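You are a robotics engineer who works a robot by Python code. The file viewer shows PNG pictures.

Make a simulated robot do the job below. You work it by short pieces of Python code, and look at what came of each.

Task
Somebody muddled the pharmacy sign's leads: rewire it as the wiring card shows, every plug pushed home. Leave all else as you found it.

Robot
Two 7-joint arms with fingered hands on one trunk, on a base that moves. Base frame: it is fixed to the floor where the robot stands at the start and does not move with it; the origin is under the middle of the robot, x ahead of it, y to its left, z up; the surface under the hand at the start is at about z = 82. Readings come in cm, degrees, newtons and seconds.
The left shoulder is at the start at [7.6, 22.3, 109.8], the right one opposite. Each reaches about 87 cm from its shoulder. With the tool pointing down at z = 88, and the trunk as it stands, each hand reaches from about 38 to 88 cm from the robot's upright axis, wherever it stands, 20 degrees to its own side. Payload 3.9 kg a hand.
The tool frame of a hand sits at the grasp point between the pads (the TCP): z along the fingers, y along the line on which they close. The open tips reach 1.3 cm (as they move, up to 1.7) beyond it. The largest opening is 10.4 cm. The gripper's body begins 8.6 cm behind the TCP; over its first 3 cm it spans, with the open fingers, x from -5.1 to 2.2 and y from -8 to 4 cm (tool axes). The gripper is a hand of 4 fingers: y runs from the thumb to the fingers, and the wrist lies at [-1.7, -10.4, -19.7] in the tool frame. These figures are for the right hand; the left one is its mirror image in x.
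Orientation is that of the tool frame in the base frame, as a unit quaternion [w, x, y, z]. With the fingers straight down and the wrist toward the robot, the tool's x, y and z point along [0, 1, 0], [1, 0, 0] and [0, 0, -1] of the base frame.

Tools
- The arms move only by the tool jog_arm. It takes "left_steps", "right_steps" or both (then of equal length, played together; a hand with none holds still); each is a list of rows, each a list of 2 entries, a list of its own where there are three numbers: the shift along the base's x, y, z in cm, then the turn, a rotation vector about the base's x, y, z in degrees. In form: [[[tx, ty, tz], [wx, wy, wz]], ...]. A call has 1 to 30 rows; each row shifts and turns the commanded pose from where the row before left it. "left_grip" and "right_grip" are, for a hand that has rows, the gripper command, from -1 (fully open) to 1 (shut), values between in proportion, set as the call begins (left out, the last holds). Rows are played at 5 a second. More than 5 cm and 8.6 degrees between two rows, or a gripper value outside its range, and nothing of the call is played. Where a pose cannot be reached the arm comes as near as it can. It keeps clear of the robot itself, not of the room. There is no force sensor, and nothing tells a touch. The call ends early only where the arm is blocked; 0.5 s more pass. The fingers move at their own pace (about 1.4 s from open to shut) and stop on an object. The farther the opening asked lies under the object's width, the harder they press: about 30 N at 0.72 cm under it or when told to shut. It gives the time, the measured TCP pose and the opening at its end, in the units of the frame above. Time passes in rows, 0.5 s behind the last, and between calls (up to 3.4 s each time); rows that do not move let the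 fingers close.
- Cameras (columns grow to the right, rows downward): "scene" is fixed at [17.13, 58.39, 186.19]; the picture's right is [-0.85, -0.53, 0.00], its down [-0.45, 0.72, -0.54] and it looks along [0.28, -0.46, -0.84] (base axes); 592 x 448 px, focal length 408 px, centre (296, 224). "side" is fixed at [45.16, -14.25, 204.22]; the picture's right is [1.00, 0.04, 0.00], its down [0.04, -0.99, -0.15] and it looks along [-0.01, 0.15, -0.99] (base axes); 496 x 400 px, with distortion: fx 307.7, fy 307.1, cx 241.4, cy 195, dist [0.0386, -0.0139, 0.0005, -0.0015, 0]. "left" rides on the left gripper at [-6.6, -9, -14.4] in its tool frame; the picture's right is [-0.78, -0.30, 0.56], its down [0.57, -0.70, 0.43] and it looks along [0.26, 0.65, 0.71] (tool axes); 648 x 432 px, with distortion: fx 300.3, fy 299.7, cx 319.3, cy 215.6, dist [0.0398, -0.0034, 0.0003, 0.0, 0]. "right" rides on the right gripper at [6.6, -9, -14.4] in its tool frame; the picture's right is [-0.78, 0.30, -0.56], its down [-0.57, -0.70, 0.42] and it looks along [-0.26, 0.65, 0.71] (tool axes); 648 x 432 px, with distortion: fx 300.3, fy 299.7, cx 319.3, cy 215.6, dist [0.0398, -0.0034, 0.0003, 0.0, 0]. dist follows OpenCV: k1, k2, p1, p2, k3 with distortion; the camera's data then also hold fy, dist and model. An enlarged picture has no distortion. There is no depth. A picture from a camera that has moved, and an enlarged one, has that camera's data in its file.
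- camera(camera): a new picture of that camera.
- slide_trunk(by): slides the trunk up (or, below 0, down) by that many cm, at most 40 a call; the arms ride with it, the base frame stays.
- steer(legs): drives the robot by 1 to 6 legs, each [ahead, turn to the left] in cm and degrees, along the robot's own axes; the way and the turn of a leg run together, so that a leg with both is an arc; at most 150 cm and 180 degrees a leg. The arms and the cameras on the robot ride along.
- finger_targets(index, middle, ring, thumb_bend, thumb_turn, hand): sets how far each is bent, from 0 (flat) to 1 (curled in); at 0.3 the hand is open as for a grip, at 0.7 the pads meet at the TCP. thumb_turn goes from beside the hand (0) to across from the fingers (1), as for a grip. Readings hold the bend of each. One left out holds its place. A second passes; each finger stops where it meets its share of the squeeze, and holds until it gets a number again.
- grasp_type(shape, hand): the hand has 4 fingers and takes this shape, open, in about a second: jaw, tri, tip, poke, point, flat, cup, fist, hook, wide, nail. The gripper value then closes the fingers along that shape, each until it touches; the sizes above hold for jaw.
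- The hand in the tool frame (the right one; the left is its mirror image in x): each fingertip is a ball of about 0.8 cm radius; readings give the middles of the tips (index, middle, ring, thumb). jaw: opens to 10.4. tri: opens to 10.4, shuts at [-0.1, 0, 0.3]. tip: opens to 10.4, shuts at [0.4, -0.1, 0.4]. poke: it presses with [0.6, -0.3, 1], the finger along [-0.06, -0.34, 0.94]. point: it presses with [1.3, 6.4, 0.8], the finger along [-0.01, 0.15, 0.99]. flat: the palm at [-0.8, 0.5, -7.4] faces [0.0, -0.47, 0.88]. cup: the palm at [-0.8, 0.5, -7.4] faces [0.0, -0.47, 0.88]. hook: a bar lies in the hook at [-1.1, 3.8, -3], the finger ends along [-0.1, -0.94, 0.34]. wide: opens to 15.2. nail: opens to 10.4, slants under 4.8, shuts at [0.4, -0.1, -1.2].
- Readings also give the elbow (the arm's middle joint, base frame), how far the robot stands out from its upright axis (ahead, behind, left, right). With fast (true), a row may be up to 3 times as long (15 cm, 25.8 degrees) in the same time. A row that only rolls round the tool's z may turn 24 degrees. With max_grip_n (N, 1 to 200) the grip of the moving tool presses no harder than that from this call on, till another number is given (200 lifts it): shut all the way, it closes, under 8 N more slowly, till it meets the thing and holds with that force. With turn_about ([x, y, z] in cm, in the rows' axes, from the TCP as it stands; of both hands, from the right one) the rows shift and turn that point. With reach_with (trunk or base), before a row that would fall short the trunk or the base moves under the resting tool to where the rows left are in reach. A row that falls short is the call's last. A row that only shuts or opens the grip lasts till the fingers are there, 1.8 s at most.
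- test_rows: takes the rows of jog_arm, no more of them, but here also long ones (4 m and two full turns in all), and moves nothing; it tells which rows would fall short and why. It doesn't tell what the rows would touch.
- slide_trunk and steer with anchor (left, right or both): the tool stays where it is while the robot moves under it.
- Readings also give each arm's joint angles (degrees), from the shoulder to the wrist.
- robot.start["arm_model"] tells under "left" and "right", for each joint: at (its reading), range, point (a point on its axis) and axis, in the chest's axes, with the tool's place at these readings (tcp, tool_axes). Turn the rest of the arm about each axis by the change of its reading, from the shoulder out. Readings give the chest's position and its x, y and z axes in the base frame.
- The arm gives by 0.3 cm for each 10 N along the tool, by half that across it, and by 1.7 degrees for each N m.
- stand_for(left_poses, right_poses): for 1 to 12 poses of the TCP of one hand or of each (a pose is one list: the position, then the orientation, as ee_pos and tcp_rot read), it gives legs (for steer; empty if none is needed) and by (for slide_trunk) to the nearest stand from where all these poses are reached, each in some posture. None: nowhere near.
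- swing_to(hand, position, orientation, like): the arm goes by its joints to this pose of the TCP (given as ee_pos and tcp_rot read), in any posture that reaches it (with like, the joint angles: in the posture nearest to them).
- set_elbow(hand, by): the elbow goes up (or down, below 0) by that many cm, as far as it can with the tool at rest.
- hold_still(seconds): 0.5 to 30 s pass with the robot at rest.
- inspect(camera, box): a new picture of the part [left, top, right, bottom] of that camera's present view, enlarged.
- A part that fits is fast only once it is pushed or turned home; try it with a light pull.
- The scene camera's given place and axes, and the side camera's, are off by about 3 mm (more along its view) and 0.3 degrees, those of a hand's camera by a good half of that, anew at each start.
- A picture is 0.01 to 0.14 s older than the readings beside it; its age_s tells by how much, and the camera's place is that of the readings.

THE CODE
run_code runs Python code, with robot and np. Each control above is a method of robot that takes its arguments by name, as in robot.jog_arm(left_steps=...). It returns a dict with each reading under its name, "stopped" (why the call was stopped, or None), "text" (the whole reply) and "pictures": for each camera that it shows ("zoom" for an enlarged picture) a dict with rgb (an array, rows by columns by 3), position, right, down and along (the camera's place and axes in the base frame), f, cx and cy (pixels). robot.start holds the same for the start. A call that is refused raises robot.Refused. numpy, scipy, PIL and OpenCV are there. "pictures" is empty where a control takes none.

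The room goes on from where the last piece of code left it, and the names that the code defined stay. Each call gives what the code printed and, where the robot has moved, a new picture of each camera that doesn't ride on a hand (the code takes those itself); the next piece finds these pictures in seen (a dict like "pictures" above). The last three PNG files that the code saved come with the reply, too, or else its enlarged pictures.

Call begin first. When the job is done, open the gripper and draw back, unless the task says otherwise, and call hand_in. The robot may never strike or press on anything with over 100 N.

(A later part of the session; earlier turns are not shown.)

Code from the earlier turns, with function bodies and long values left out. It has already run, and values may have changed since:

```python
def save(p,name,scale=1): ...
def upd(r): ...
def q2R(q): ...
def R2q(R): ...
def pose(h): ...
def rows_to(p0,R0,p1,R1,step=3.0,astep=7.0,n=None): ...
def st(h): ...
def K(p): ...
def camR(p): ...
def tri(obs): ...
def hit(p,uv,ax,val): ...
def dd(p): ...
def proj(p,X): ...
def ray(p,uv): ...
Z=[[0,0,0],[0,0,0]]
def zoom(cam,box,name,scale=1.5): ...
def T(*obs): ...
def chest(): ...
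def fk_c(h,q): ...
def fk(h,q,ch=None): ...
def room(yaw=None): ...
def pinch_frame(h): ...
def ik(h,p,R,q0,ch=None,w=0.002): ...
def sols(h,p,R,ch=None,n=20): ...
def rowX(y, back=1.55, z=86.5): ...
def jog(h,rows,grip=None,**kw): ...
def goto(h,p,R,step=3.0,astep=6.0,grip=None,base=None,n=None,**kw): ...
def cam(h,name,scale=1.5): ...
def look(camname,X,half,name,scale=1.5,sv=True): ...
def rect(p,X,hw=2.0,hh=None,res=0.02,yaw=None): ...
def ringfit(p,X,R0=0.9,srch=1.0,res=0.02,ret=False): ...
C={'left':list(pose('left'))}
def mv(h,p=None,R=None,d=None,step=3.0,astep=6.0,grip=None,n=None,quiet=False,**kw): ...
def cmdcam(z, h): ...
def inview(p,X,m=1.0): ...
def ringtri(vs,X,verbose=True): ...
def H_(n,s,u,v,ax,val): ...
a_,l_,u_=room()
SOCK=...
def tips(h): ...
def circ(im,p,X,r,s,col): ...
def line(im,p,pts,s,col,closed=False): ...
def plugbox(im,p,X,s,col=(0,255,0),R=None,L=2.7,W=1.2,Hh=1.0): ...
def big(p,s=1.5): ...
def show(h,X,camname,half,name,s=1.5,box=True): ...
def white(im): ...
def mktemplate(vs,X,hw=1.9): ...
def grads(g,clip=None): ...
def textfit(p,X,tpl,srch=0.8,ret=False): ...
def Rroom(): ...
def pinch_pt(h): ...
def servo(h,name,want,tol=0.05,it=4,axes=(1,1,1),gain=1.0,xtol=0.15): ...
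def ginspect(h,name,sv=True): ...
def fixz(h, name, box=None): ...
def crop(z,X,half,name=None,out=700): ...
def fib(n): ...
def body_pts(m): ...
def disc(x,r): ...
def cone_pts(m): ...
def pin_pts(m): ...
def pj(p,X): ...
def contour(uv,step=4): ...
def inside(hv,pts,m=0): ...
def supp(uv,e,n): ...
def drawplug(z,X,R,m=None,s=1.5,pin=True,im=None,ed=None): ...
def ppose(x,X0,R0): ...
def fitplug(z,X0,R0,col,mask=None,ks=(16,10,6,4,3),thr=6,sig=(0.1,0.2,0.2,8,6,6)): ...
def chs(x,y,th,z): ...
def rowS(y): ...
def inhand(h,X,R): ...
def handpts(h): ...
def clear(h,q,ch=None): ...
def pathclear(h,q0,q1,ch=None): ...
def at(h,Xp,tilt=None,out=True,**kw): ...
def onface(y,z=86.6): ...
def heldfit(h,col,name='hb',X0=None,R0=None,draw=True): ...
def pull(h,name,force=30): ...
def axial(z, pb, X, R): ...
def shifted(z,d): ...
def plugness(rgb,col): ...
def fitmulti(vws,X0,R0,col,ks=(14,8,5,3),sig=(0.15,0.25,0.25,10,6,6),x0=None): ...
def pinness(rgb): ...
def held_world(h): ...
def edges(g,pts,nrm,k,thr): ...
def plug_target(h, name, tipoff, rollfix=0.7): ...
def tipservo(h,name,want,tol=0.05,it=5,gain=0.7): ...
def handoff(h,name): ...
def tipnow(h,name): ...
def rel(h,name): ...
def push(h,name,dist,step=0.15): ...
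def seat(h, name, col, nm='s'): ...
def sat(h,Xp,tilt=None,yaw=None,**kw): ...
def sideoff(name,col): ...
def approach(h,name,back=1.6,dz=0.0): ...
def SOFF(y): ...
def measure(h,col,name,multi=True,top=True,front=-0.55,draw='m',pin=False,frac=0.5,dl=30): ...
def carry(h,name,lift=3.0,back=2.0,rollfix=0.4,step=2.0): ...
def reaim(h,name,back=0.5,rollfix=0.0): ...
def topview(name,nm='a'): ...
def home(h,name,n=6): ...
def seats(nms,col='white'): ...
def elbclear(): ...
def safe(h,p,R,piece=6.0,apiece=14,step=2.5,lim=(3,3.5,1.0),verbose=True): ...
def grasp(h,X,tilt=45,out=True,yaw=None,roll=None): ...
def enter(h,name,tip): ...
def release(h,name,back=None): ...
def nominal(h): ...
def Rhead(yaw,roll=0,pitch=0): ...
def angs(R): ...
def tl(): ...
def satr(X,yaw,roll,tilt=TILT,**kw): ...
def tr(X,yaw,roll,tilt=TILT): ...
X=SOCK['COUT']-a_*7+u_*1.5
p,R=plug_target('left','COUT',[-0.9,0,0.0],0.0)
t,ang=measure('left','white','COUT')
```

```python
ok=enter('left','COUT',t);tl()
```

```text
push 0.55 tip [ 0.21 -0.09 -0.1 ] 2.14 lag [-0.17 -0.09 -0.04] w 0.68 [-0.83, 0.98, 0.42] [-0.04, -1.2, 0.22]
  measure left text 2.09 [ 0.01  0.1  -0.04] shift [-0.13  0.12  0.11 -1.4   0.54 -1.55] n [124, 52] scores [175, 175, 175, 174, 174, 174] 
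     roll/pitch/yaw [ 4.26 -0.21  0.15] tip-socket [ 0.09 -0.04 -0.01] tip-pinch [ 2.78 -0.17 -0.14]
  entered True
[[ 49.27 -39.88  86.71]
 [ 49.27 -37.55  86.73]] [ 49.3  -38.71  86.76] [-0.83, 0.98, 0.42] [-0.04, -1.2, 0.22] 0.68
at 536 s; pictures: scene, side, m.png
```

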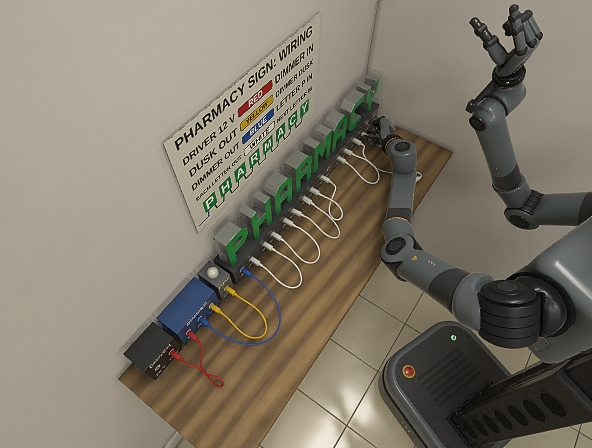

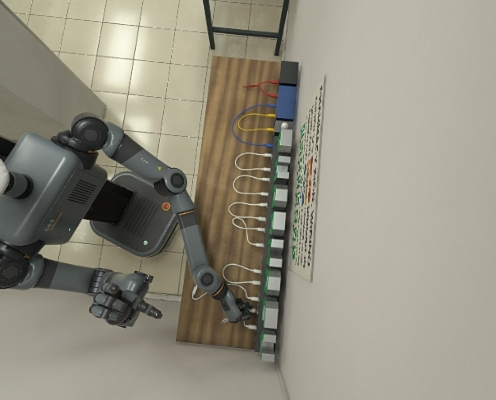

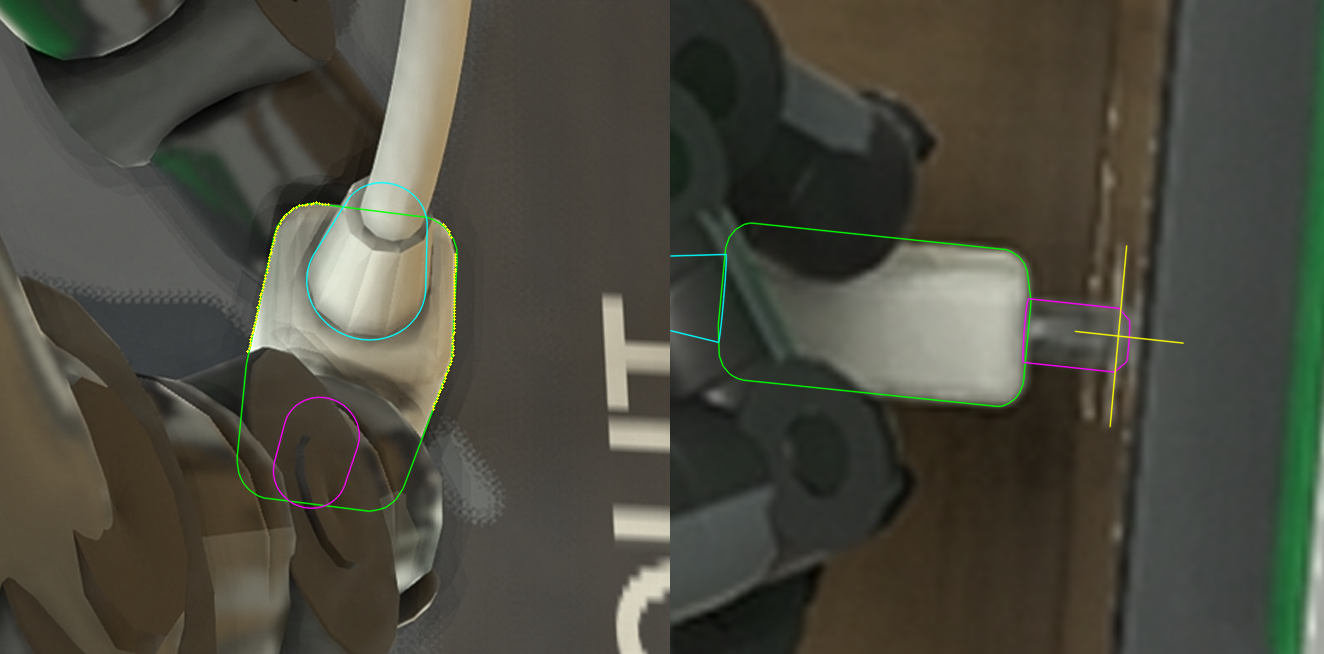

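```python
push('left','COUT',0.35)
r=upd(robot.jog_arm(left_steps=[Z,Z],left_grip=1.0,max_grip_n=24));tl()
t,ang=measure('left','white','COUT')
```

```text
push 0.35 tip [0.47 0.05 0.14] 2.07 lag [-0.14 -0.06  0.06] w 0.56 [-0.83, 0.98, 0.42] [0.2, -1.09, 0.19]
[[ 49.72 -39.8   86.83]
 [ 49.82 -37.6   87.05]] [ 49.71 -38.66  86.86] [-0.78, 0.96, 0.44] [0.17, -1.02, 0.2] 0.52
  measure left text 2.1 [0.01 0.16 0.02] shift [-0.15 -0.1   0.04  2.72  2.2   0.45] n [126, 53] scores [177, 168, 164, 161, 151, 150] 
     roll/pitch/yaw [6.97 2.07 0.64] tip-socket [0.35 0.01 0.08] tip-pinch [ 2.63 -0.25 -0.19]
at 538 s; pictures: scene, side, m.png
```

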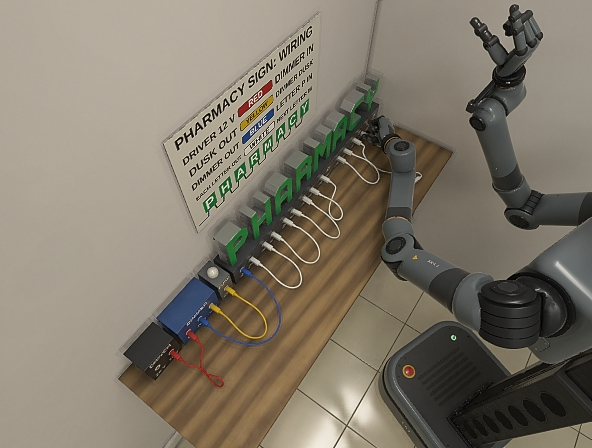

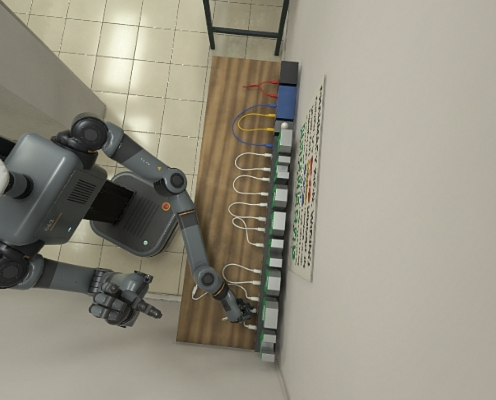

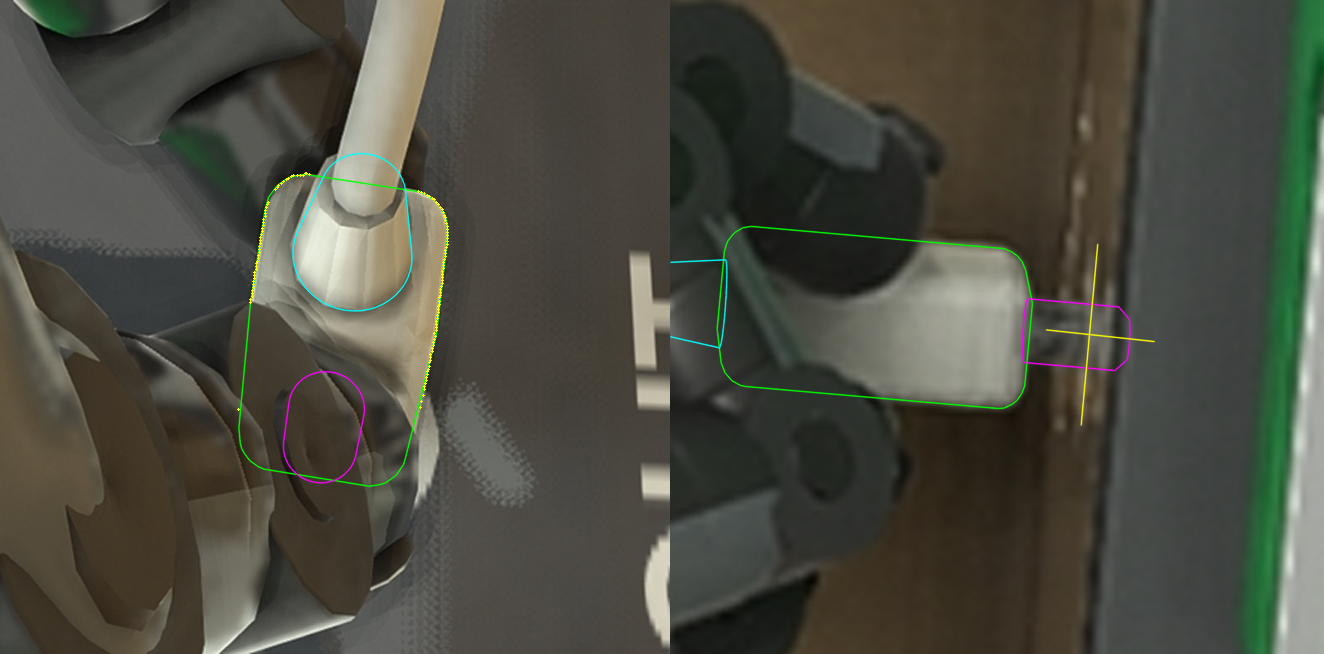

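```python
mv('left',d=[0,0,-0.12],step=0.1,quiet=True)
home('left','COUT',n=4);tl()
t,ang=measure('left','white','COUT')
```

```text
push 0.35 tip [ 0.39 -0.11 -0.13] 2.11 lag [-0.42 -0.1   0.01] w 0.52 [-0.78, 0.96, 0.44] [0.17, -1.02, 0.2]
  push 0.35 tip [ 0.7  -0.09  0.01] 2.0 lag [-0.46 -0.1   0.16] w 0.52 [-0.78, 0.99, 0.41] [-0.02, -1.08, 0.19]
  push 0.35 tip [ 0.72 -0.25 -0.08] 2.08 lag [-0.79 -0.1   0.11] w 0.53 [-0.78, 0.89, 0.42] [0.06, -1.07, 0.27]
  push 0.35 tip [ 0.92 -0.34  0.09] 2.13 lag [-0.94 -0.26  0.12] w 0.6 [-0.71, 0.8, 0.38] [0.09, -1.16, 0.19]
[[ 50.25 -39.9   86.81]
 [ 50.3  -37.78  86.9 ]] [ 50.27 -38.94  86.8 ] [-0.71, 0.8, 0.38] [0.09, -1.16, 0.19] 0.6
  measure left text 1.94 [0.   0.08 0.09] shift [-0.03  0.35 -0.11  1.03 -0.28 -0.95] n [111, 48] scores [154, 144, 144, 142, 134, 87] 
     roll/pitch/yaw [ 8.02  1.87 -0.38] tip-socket [ 0.89 -0.01 -0.  ] tip-pinch [ 2.6   0.05 -0.3 ]
at 542 s; pictures: scene, side, a.png, m.png
```

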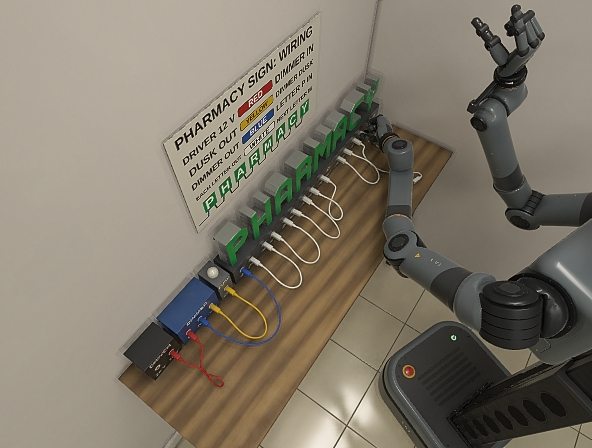

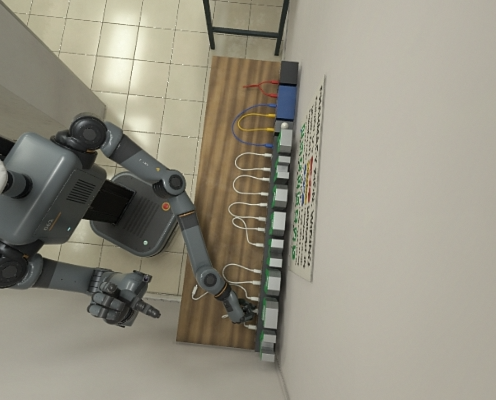

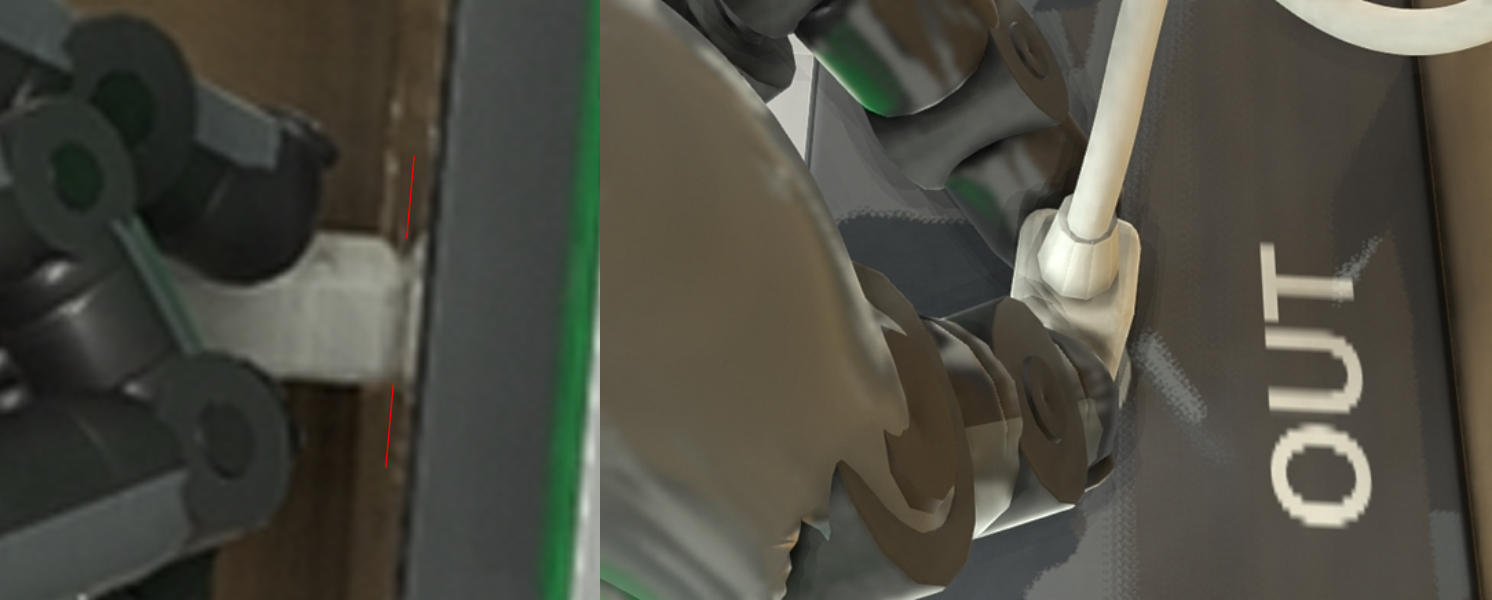

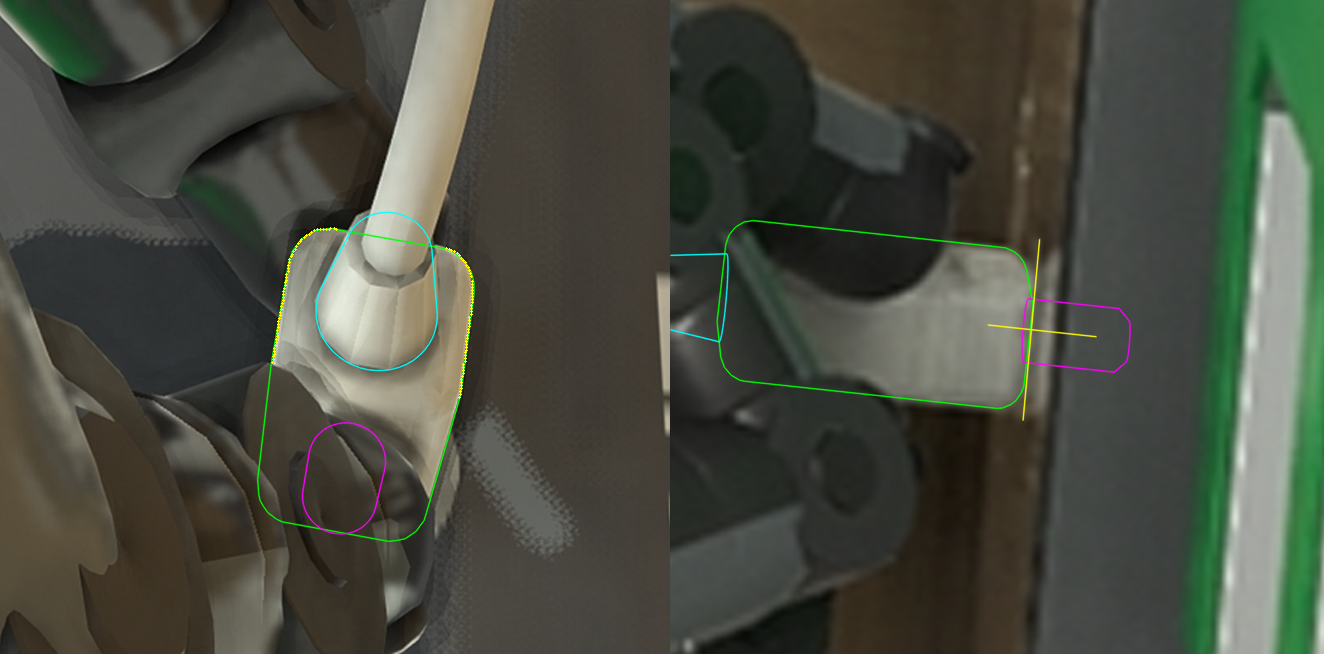

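```python
mv('left',d=l_*0.12,step=0.1,quiet=True)
push('left','COUT',0.2)
release('left','COUT')
sat('left',SOCK['A2OUT']-a_*7+u_*5.5,step=2)
save(seats(['CIN','COUT','YIN']),'s.png')
look('side',[42,-34,83],16,'top1');cam('left','l1',1.3)
```

```text
push 0.2 tip [ 0.91 -0.04 -0.09] 1.95 lag [-1.11 -0.34  0.17] w 0.57 [-0.68, 0.71, 0.27] [0.3, -1.2, 0.31]
  open 2.31
 mv left at [ 50.02 -38.65  90.6 ] err [ 0.01 -0.17 -0.09] ang [ 0.06  0.14 -0.02] elb [21.07, 5.56, 100.29] j [ 55.  12. -57.  59. -16. -35.  26.] w 2.37
 safe left [ 45.5  -28.94  92.47] elb [22.4, 17.55, 98.82] j [ 43.  32. -55.  95.  -4. -44.  18.] clear [12.44 20.54  6.94]
CIN axial 0.03 lateral 0.08 roll -2 yaw -0.6
COUT axial 0.07 lateral 0.07 roll 8 yaw 0.1
YIN axial 0.05 lateral 0.08 roll -1 yaw -0.7
at 551 s; pictures: scene, side, s.png, top1.png, l1.png
```

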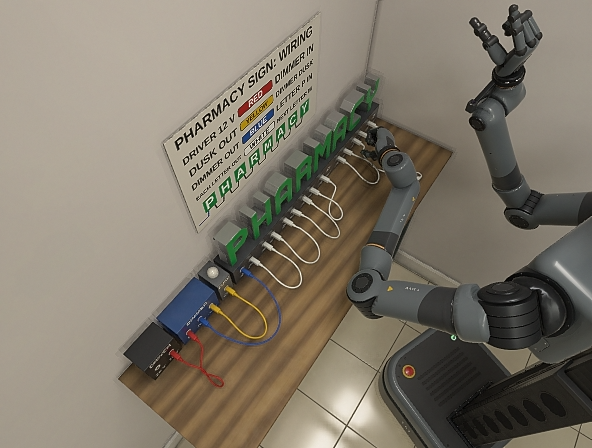

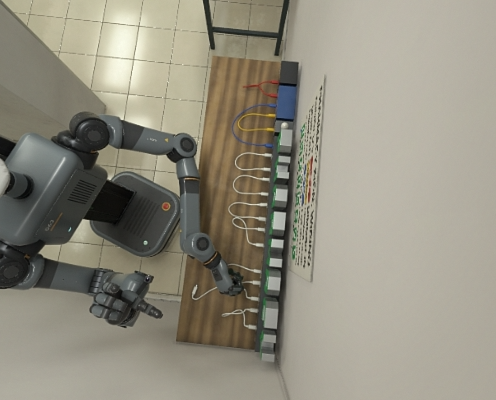

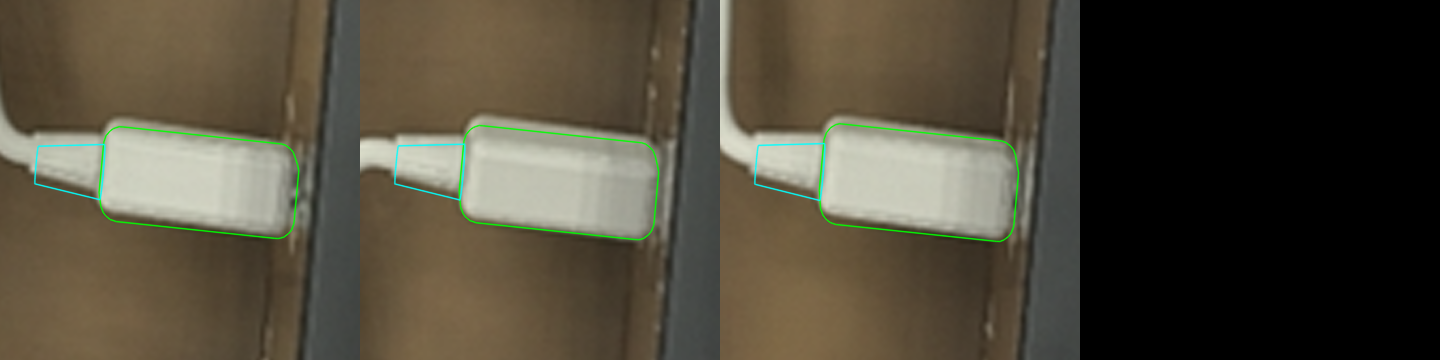

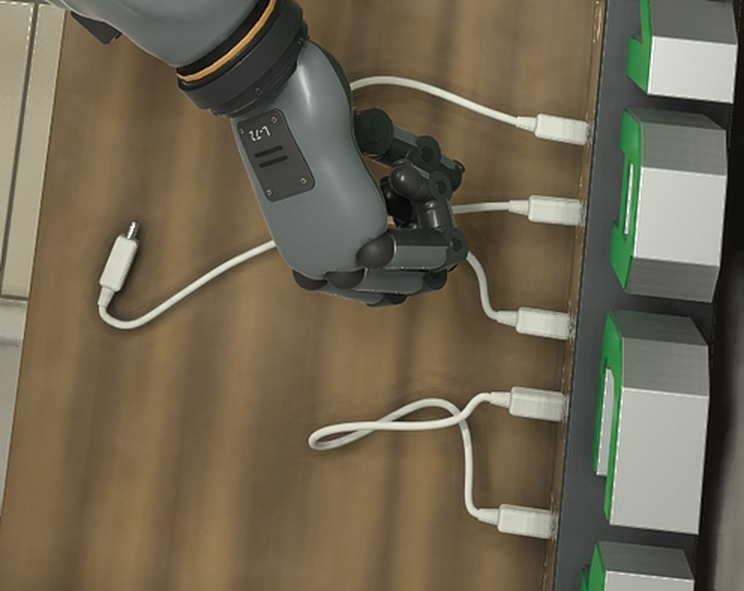

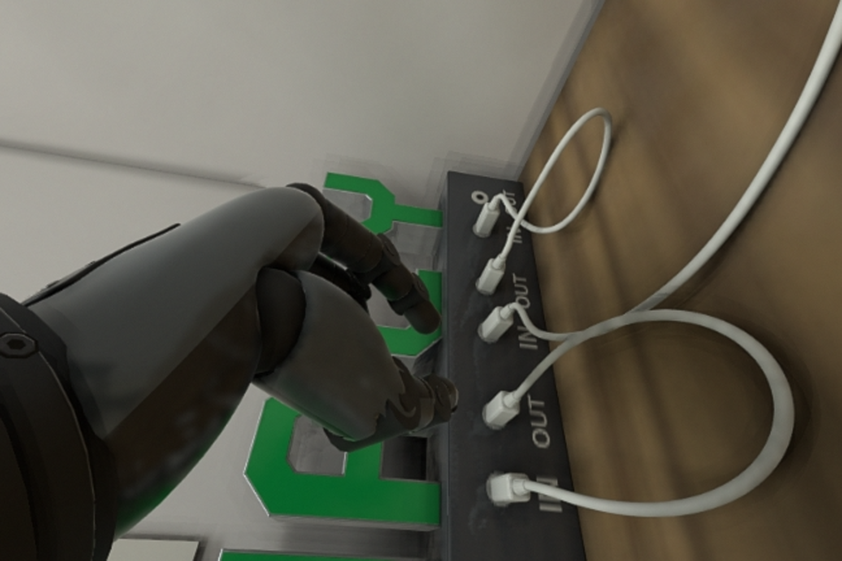

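```python
approach('left','A2OUT',back=1.7)
pull('left','A2OUT',force=28)
nominal('left')
t,ang=measure('left','white','A2OUT');tl()
```

```text
safe left [ 50.7  -28.92  89.39] elb [22.45, 15.97, 98.88] j [ 45.  30. -54.  82.  -3. -34.  18.] clear [ 7.36 20.69  1.86]
  hover [-1.92  0.06  2.24] 2.16
  servo A2OUT rel [-1.8  -0.07  0.25] score 1.91
  servo A2OUT rel [-1.79  0.09 -0.21] score 1.72
  servo A2OUT rel [-1.87 -0.03  0.14] score 1.8
  servo A2OUT rel [-1.63 -0.24  0.22] score 1.85
  servo A2OUT rel [-1.69  0.1  -0.18] score 1.93
  closed 0.66 [-0.75, 0.92, 0.44] [0.05, -1.14, 0.23] (array([-1.67,  0.13, -0.17]), 1.99)
 mv left at [ 48.55 -28.63  87.14] err [0.09 0.06 0.1 ] ang [ 0.25 -0.01  0.04] elb [21.06, 16.26, 96.63] j [ 40.  28. -54.  83.  -9. -34.  19.] w 0.78
  out (array([-4.08,  0.23,  0.04]), 2.39) 0.78
  measure left text 2.33 [0.   0.05 0.01] shift [ 0.06 -0.05  0.12 -7.56  4.08  2.09] n [119, 46] scores [159, 157, 154, 154, 109, 92] 
     roll/pitch/yaw [-3.48  4.21  1.82] tip-socket [-1.67  0.11  0.03] tip-pinch [ 2.41 -0.12 -0.01]
[[ 48.41 -29.86  86.71]
 [ 48.57 -27.53  86.38]] [ 48.51 -28.7   86.63] [-0.76, 1.01, 0.36] [-0.15, -1.27, 0.38] 0.78
at 560 s; pictures: scene, side, m.png
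```

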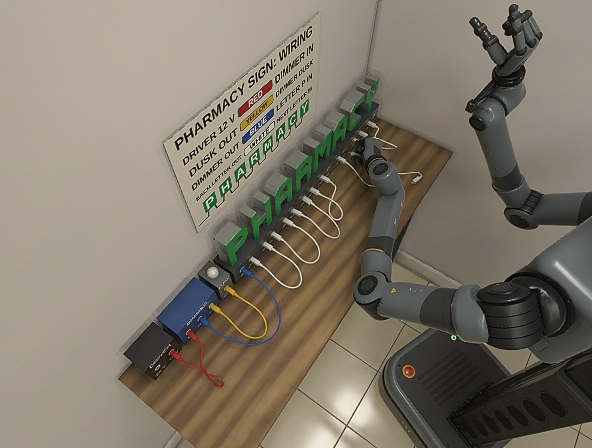

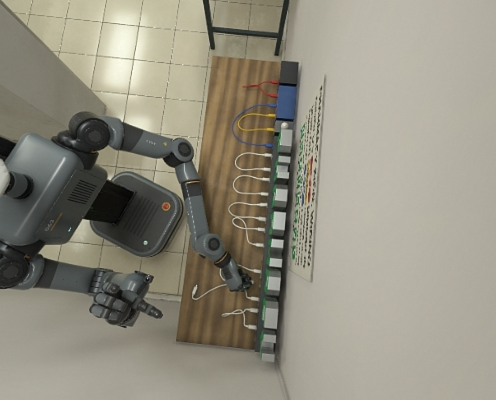

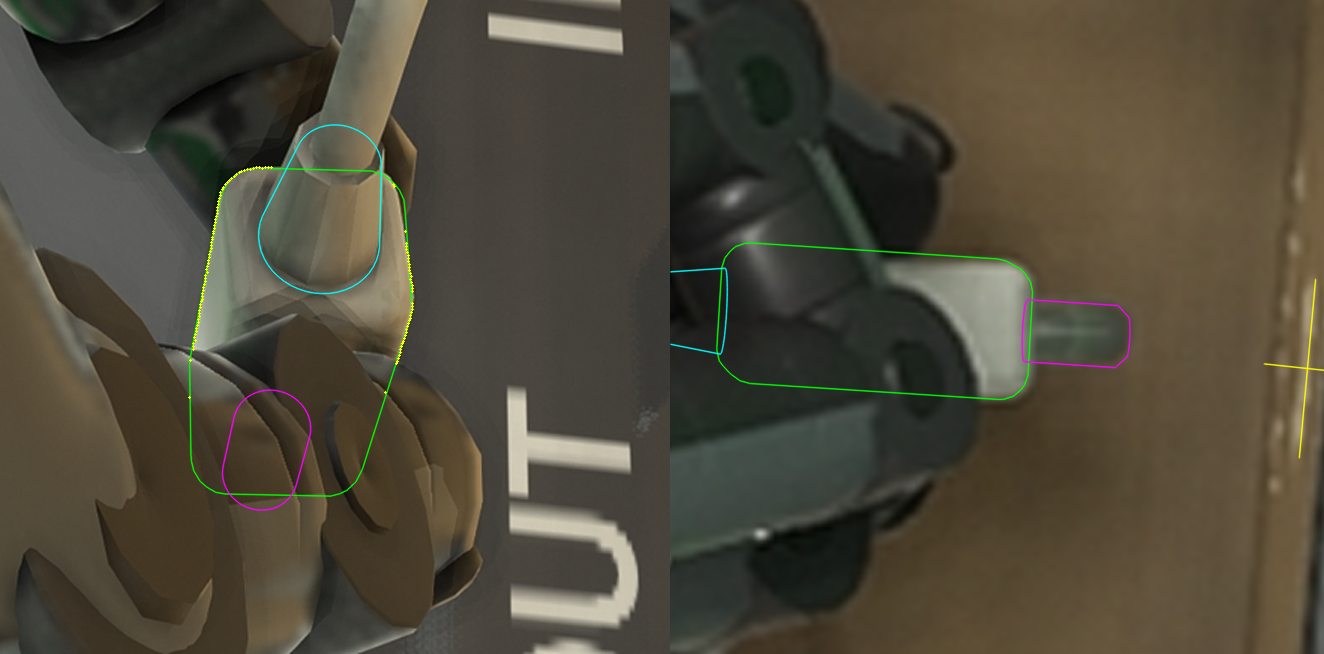

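```python
r=upd(robot.jog_arm(left_steps=[Z],left_grip=1.0,max_grip_n=18))
safe('left',C['left'][0]+u_*4-a_*3,C['left'][1],step=1.2);tl()
p,R=plug_target('left','MOUT',[-5.5,0,4.0],0.0);safe('left',p,R,step=1.5);tl()
p,R=plug_target('left','MOUT',[-2.2,0,0.6],0.0);safe('left',p,R,step=1.0,lim=(3,4,0));tl()
p,R=plug_target('left','MOUT',[-0.9,0,0.0],0.0);safe('left',p,R,step=0.6,lim=(3,4,0))
t,ang=measure('left','white','MOUT');tl()
look('side',[44,-24,83],14,'top1');cam('left','l1',1.3)
```

```text
safe left [ 45.4  -28.41  91.04] elb [21.71, 17.9, 97.84] j [ 41.  32. -55.  94.  -6. -43.  19.] clear [12.58 20.9   6.83]
[[ 45.26 -29.64  90.61]
 [ 45.4  -27.26  90.35]] [ 45.36 -28.48  90.53] [-0.76, 1.01, 0.36] [-0.1, -1.3, 0.31] 0.75
 safe left [ 45.49 -18.63  90.91] elb [18.95, 27.22, 98.3] j [ 28.  47. -49. 108. -10. -36.  18.] clear [13.74 30.78  6.69]
[[ 45.4  -20.    90.53]
 [ 45.56 -17.48  90.33]] [ 45.48 -18.7   90.4 ] [-0.73, 1.16, 0.39] [-0.03, -1.27, 0.23] 0.66
 safe left [ 48.53 -18.89  87.51] elb [19.13, 26.08, 96.79] j [ 28.  43. -48.  98. -12. -28.  18.] clear [10.59 30.75  3.27]
[[ 48.44 -20.26  87.13]
 [ 48.6  -17.74  86.93]] [ 48.52 -18.96  87.  ] [-0.73, 1.16, 0.39] [-0.03, -1.27, 0.23] 0.65
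 safe left [ 49.92 -18.84  86.94] elb [18.97, 25.27, 97.22] j [ 29.  42. -48.  95. -12. -26.  18.] clear [ 9.28 30.76  2.72]
  measure left text 2.46 [0.   0.05 0.04] shift [ 0.11 -0.06  0.05  3.45 -0.47 -3.15] n [138, 45] scores [180, 180, 179, 178, 176, 176] 
     roll/pitch/yaw [-0.21 -0.2  -3.2 ] tip-socket [-0.76 -0.11  0.09] tip-pinch [ 2.5  -0.39  0.22]
[[ 49.83 -20.21  86.56]
 [ 49.99 -17.69  86.36]] [ 49.91 -18.91  86.43] [-0.73, 1.16, 0.39] [-0.03, -1.27, 0.23] 0.65
at 567 s; pictures: scene, side, m.png, top1.png, l1.png
```

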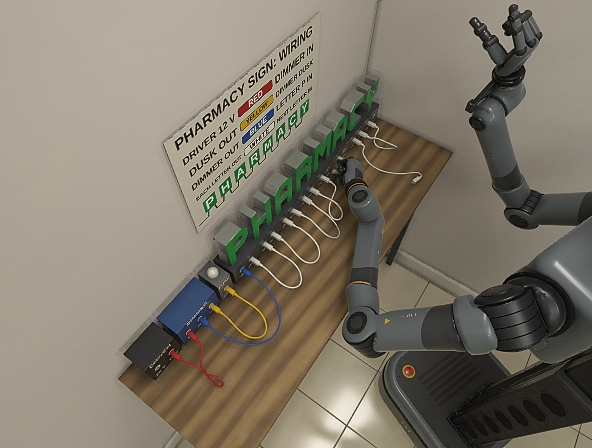

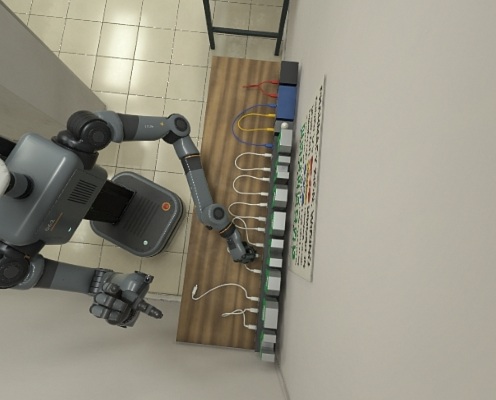

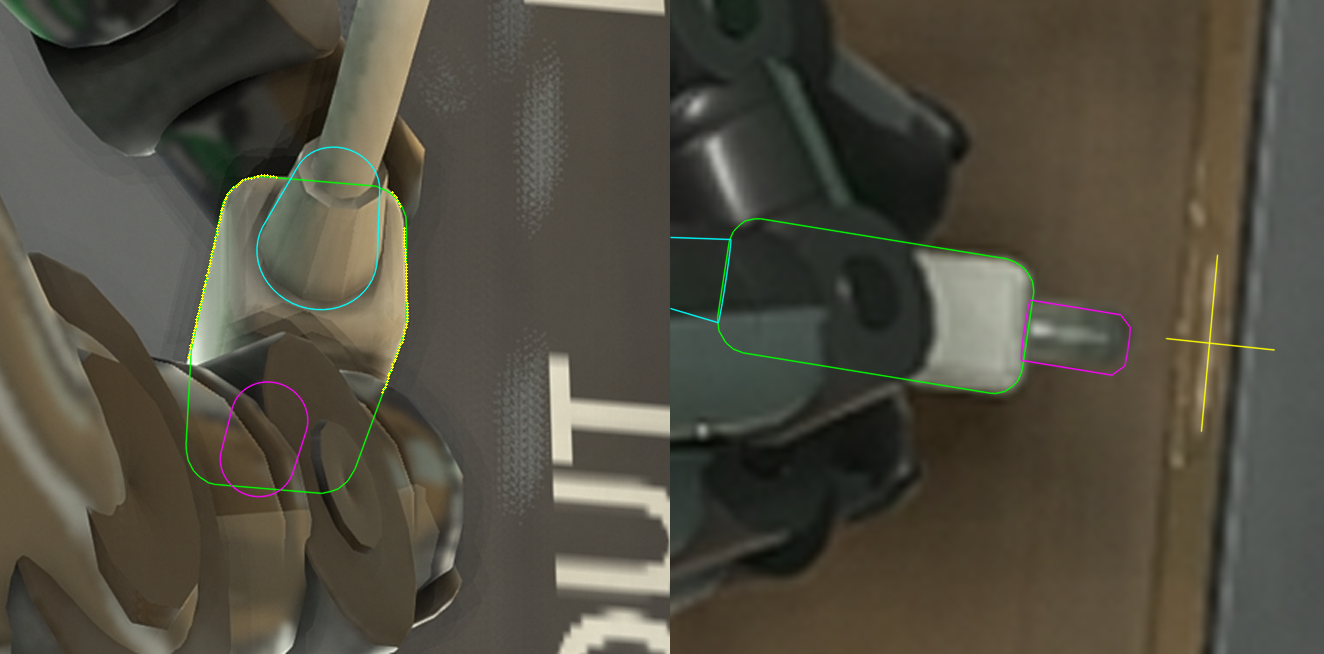

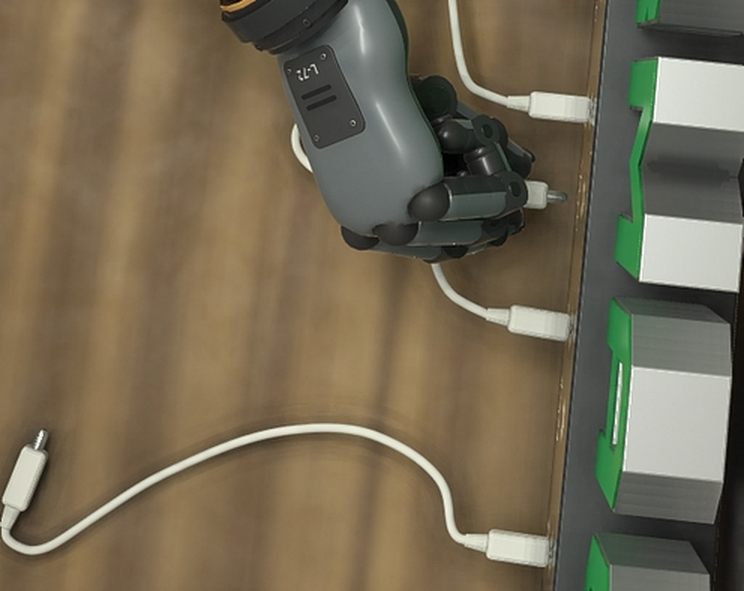

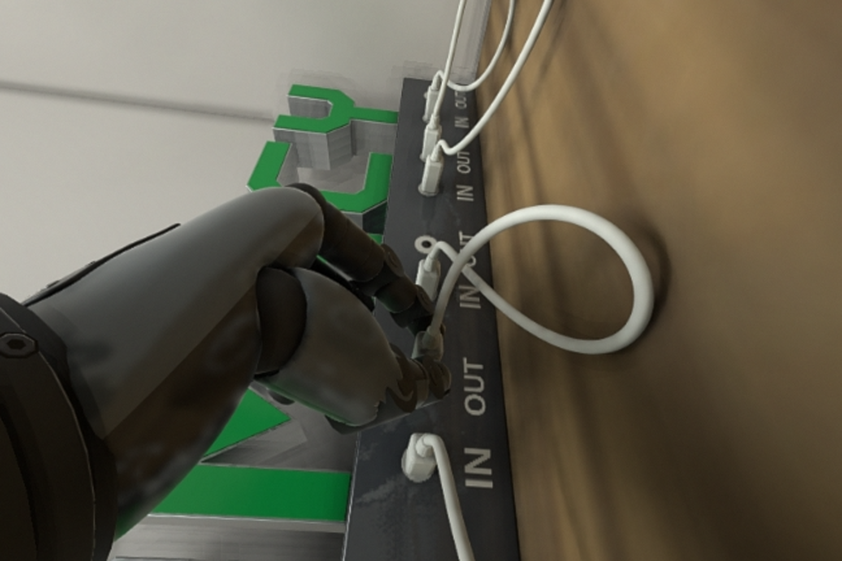

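```python
reaim('left','MOUT')
t,ang=measure('left','white','MOUT')
if abs(t[1:]).max()<0.2 and abs(ang[1:]).max()<3.5:
    ok=enter('left','MOUT',t);tl()
```

```text
measure left text 2.06 [-0.   -0.03 -0.03] shift [-0.01  0.14  0.04  6.71 -1.24 -0.3 ] n [126, 45] scores [169, 169, 167, 167, 164, 159] 
     roll/pitch/yaw [ 6.53 -1.33 -0.37] tip-socket [-0.47  0.02  0.09] tip-pinch [ 2.52 -0.12  0.31]
  push 0.55 tip [ 0.23 -0.03  0.08] 2.19 lag [ 0.   -0.15  0.1 ] w 0.78 [-0.73, 1.16, 0.39] [-0.09, -1.03, 0.26]
  measure left text 2.22 [ 0.01  0.09 -0.03] shift [-0.17 -0.1  -0.09 -4.   -0.03  1.07] n [138, 46] scores [181, 181, 180, 179, 178, 170] 
     roll/pitch/yaw [ 2.54 -1.35  0.8 ] tip-socket [ 0.06 -0.08 -0.01] tip-pinch [ 2.35 -0.17  0.22]
  entered False
[[ 50.85 -20.5   86.53]
 [ 50.89 -18.23  86.35]] [ 50.86 -19.2   86.4 ] [-0.73, 1.16, 0.39] [-0.09, -1.03, 0.26] 0.78
at 571 s; pictures: scene, side, m.png
```

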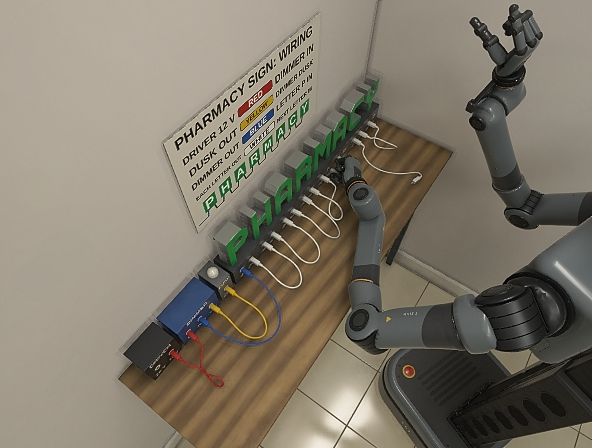

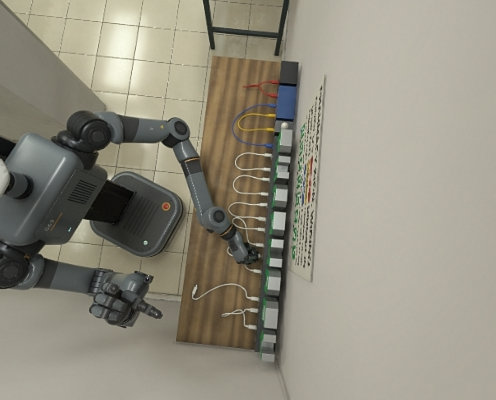

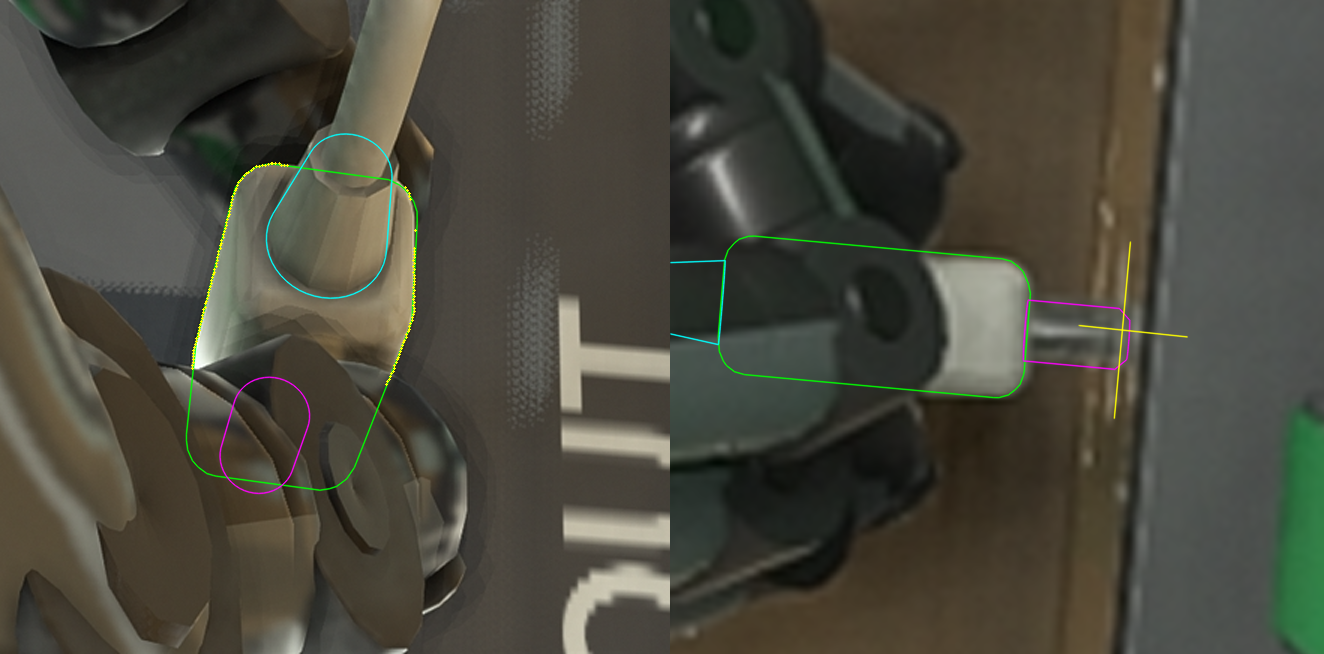

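```python
mv('left',d=l_*0.06,quiet=True)
push('left','MOUT',0.35)
t,ang=measure('left','white','MOUT');tl()
```

```text
push 0.35 tip [ 0.23  0.13 -0.  ] 2.03 lag [-0.17 -0.11 -0.04] w 0.71 [-0.77, 1.03, 0.43] [0.06, -1.13, 0.13]
  measure left text 2.07 [0.01 0.21 0.12] shift [ 0.09 -0.2  -0.01  0.58  0.07 -0.3 ] n [145, 45] scores [183, 183, 181, 180, 179, 177] 
     roll/pitch/yaw [ 3.16 -1.15  0.36] tip-socket [ 0.33 -0.08 -0.01] tip-pinch [ 2.44 -0.39  0.21]
[[ 51.02 -20.31  86.29]
 [ 51.06 -17.98  86.36]] [ 51.04 -19.11  86.26] [-0.77, 1.03, 0.43] [0.06, -1.13, 0.13] 0.71
at 572 s; pictures: scene, side, m.png
```

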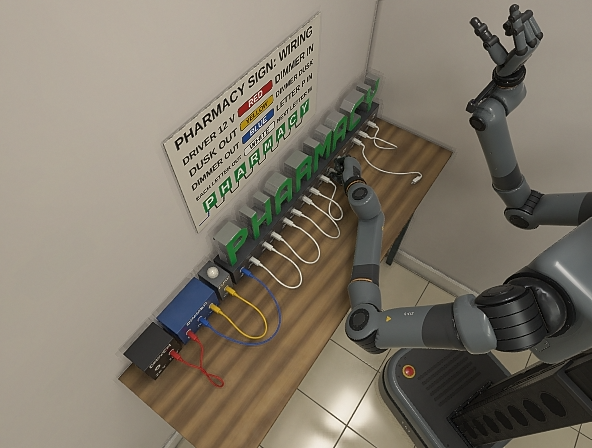

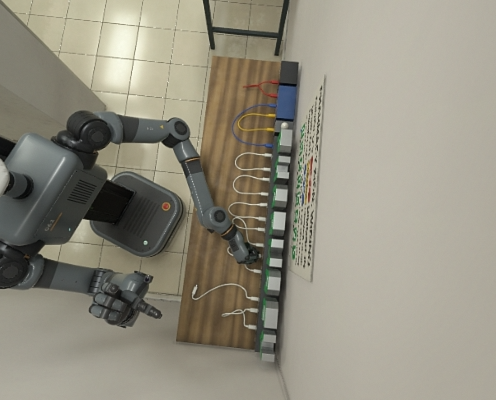

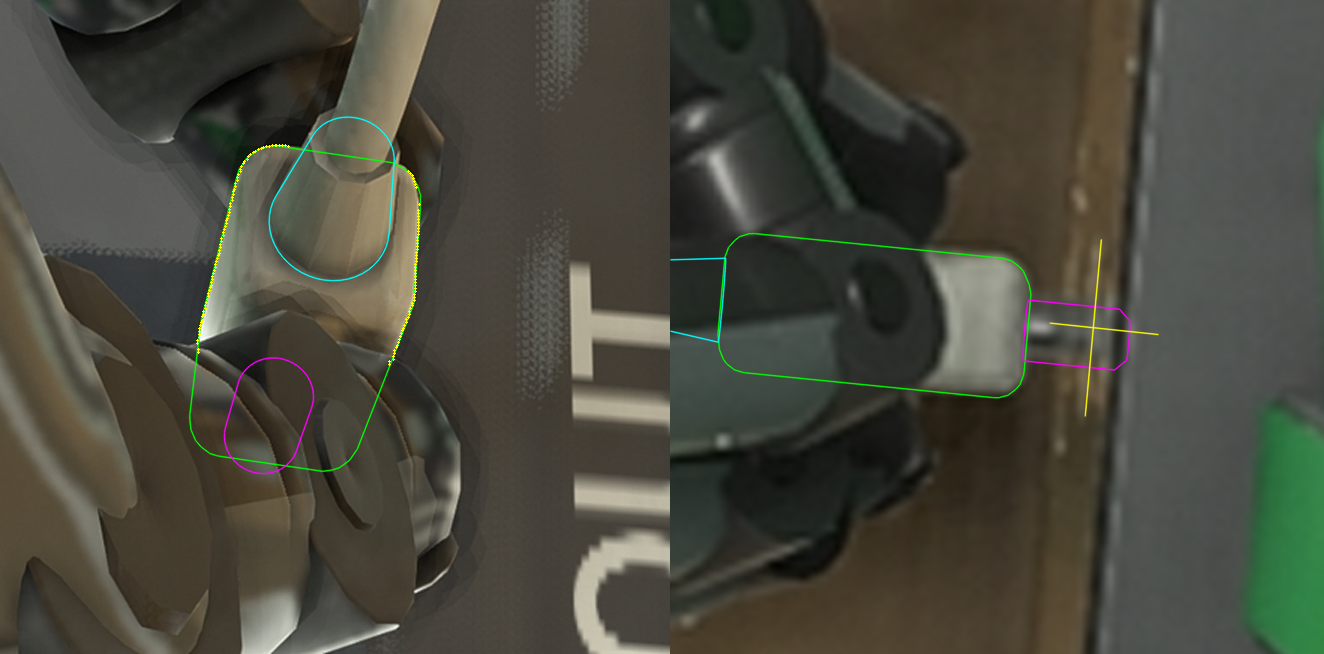

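```python
r=upd(robot.jog_arm(left_steps=[Z],left_grip=1.0,max_grip_n=27))
home('left','MOUT',n=4);tl()
t,ang=measure('left','white','MOUT')
```

```text
push 0.35 tip [ 0.49 -0.06 -0.14] 2.02 lag [-0.36 -0.02 -0.06] w 0.69 [-0.77, 1.03, 0.43] [0.07, -0.96, 0.26]
  push 0.35 tip [ 0.83 -0.12 -0.15] 1.86 lag [-0.37 -0.07 -0.15] w 0.71 [-0.77, 1.03, 0.43] [0.07, -0.96, 0.26]
  push 0.35 tip [ 0.98 -0.23 -0.27] 1.86 lag [-0.57 -0.12 -0.21] w 0.73 [-0.77, 1.03, 0.43] [0.07, -0.96, 0.26]
[[ 51.67 -20.36  86.12]
 [ 51.83 -18.2   86.17]] [ 51.69 -19.16  86.09] [-0.77, 1.03, 0.43] [0.07, -0.96, 0.26] 0.73
  measure left text 1.85 [0.   0.07 0.03] shift [0.14 0.11 0.27 0.74 0.91 0.93] n [138, 32] scores [164, 152, 132, 132, 60, 59] 
     roll/pitch/yaw [ 3.91 -0.25  1.28] tip-socket [ 1.12 -0.08 -0.04] tip-pinch [ 2.59 -0.24  0.44]
at 575 s; pictures: scene, side, a.png, m.png
```

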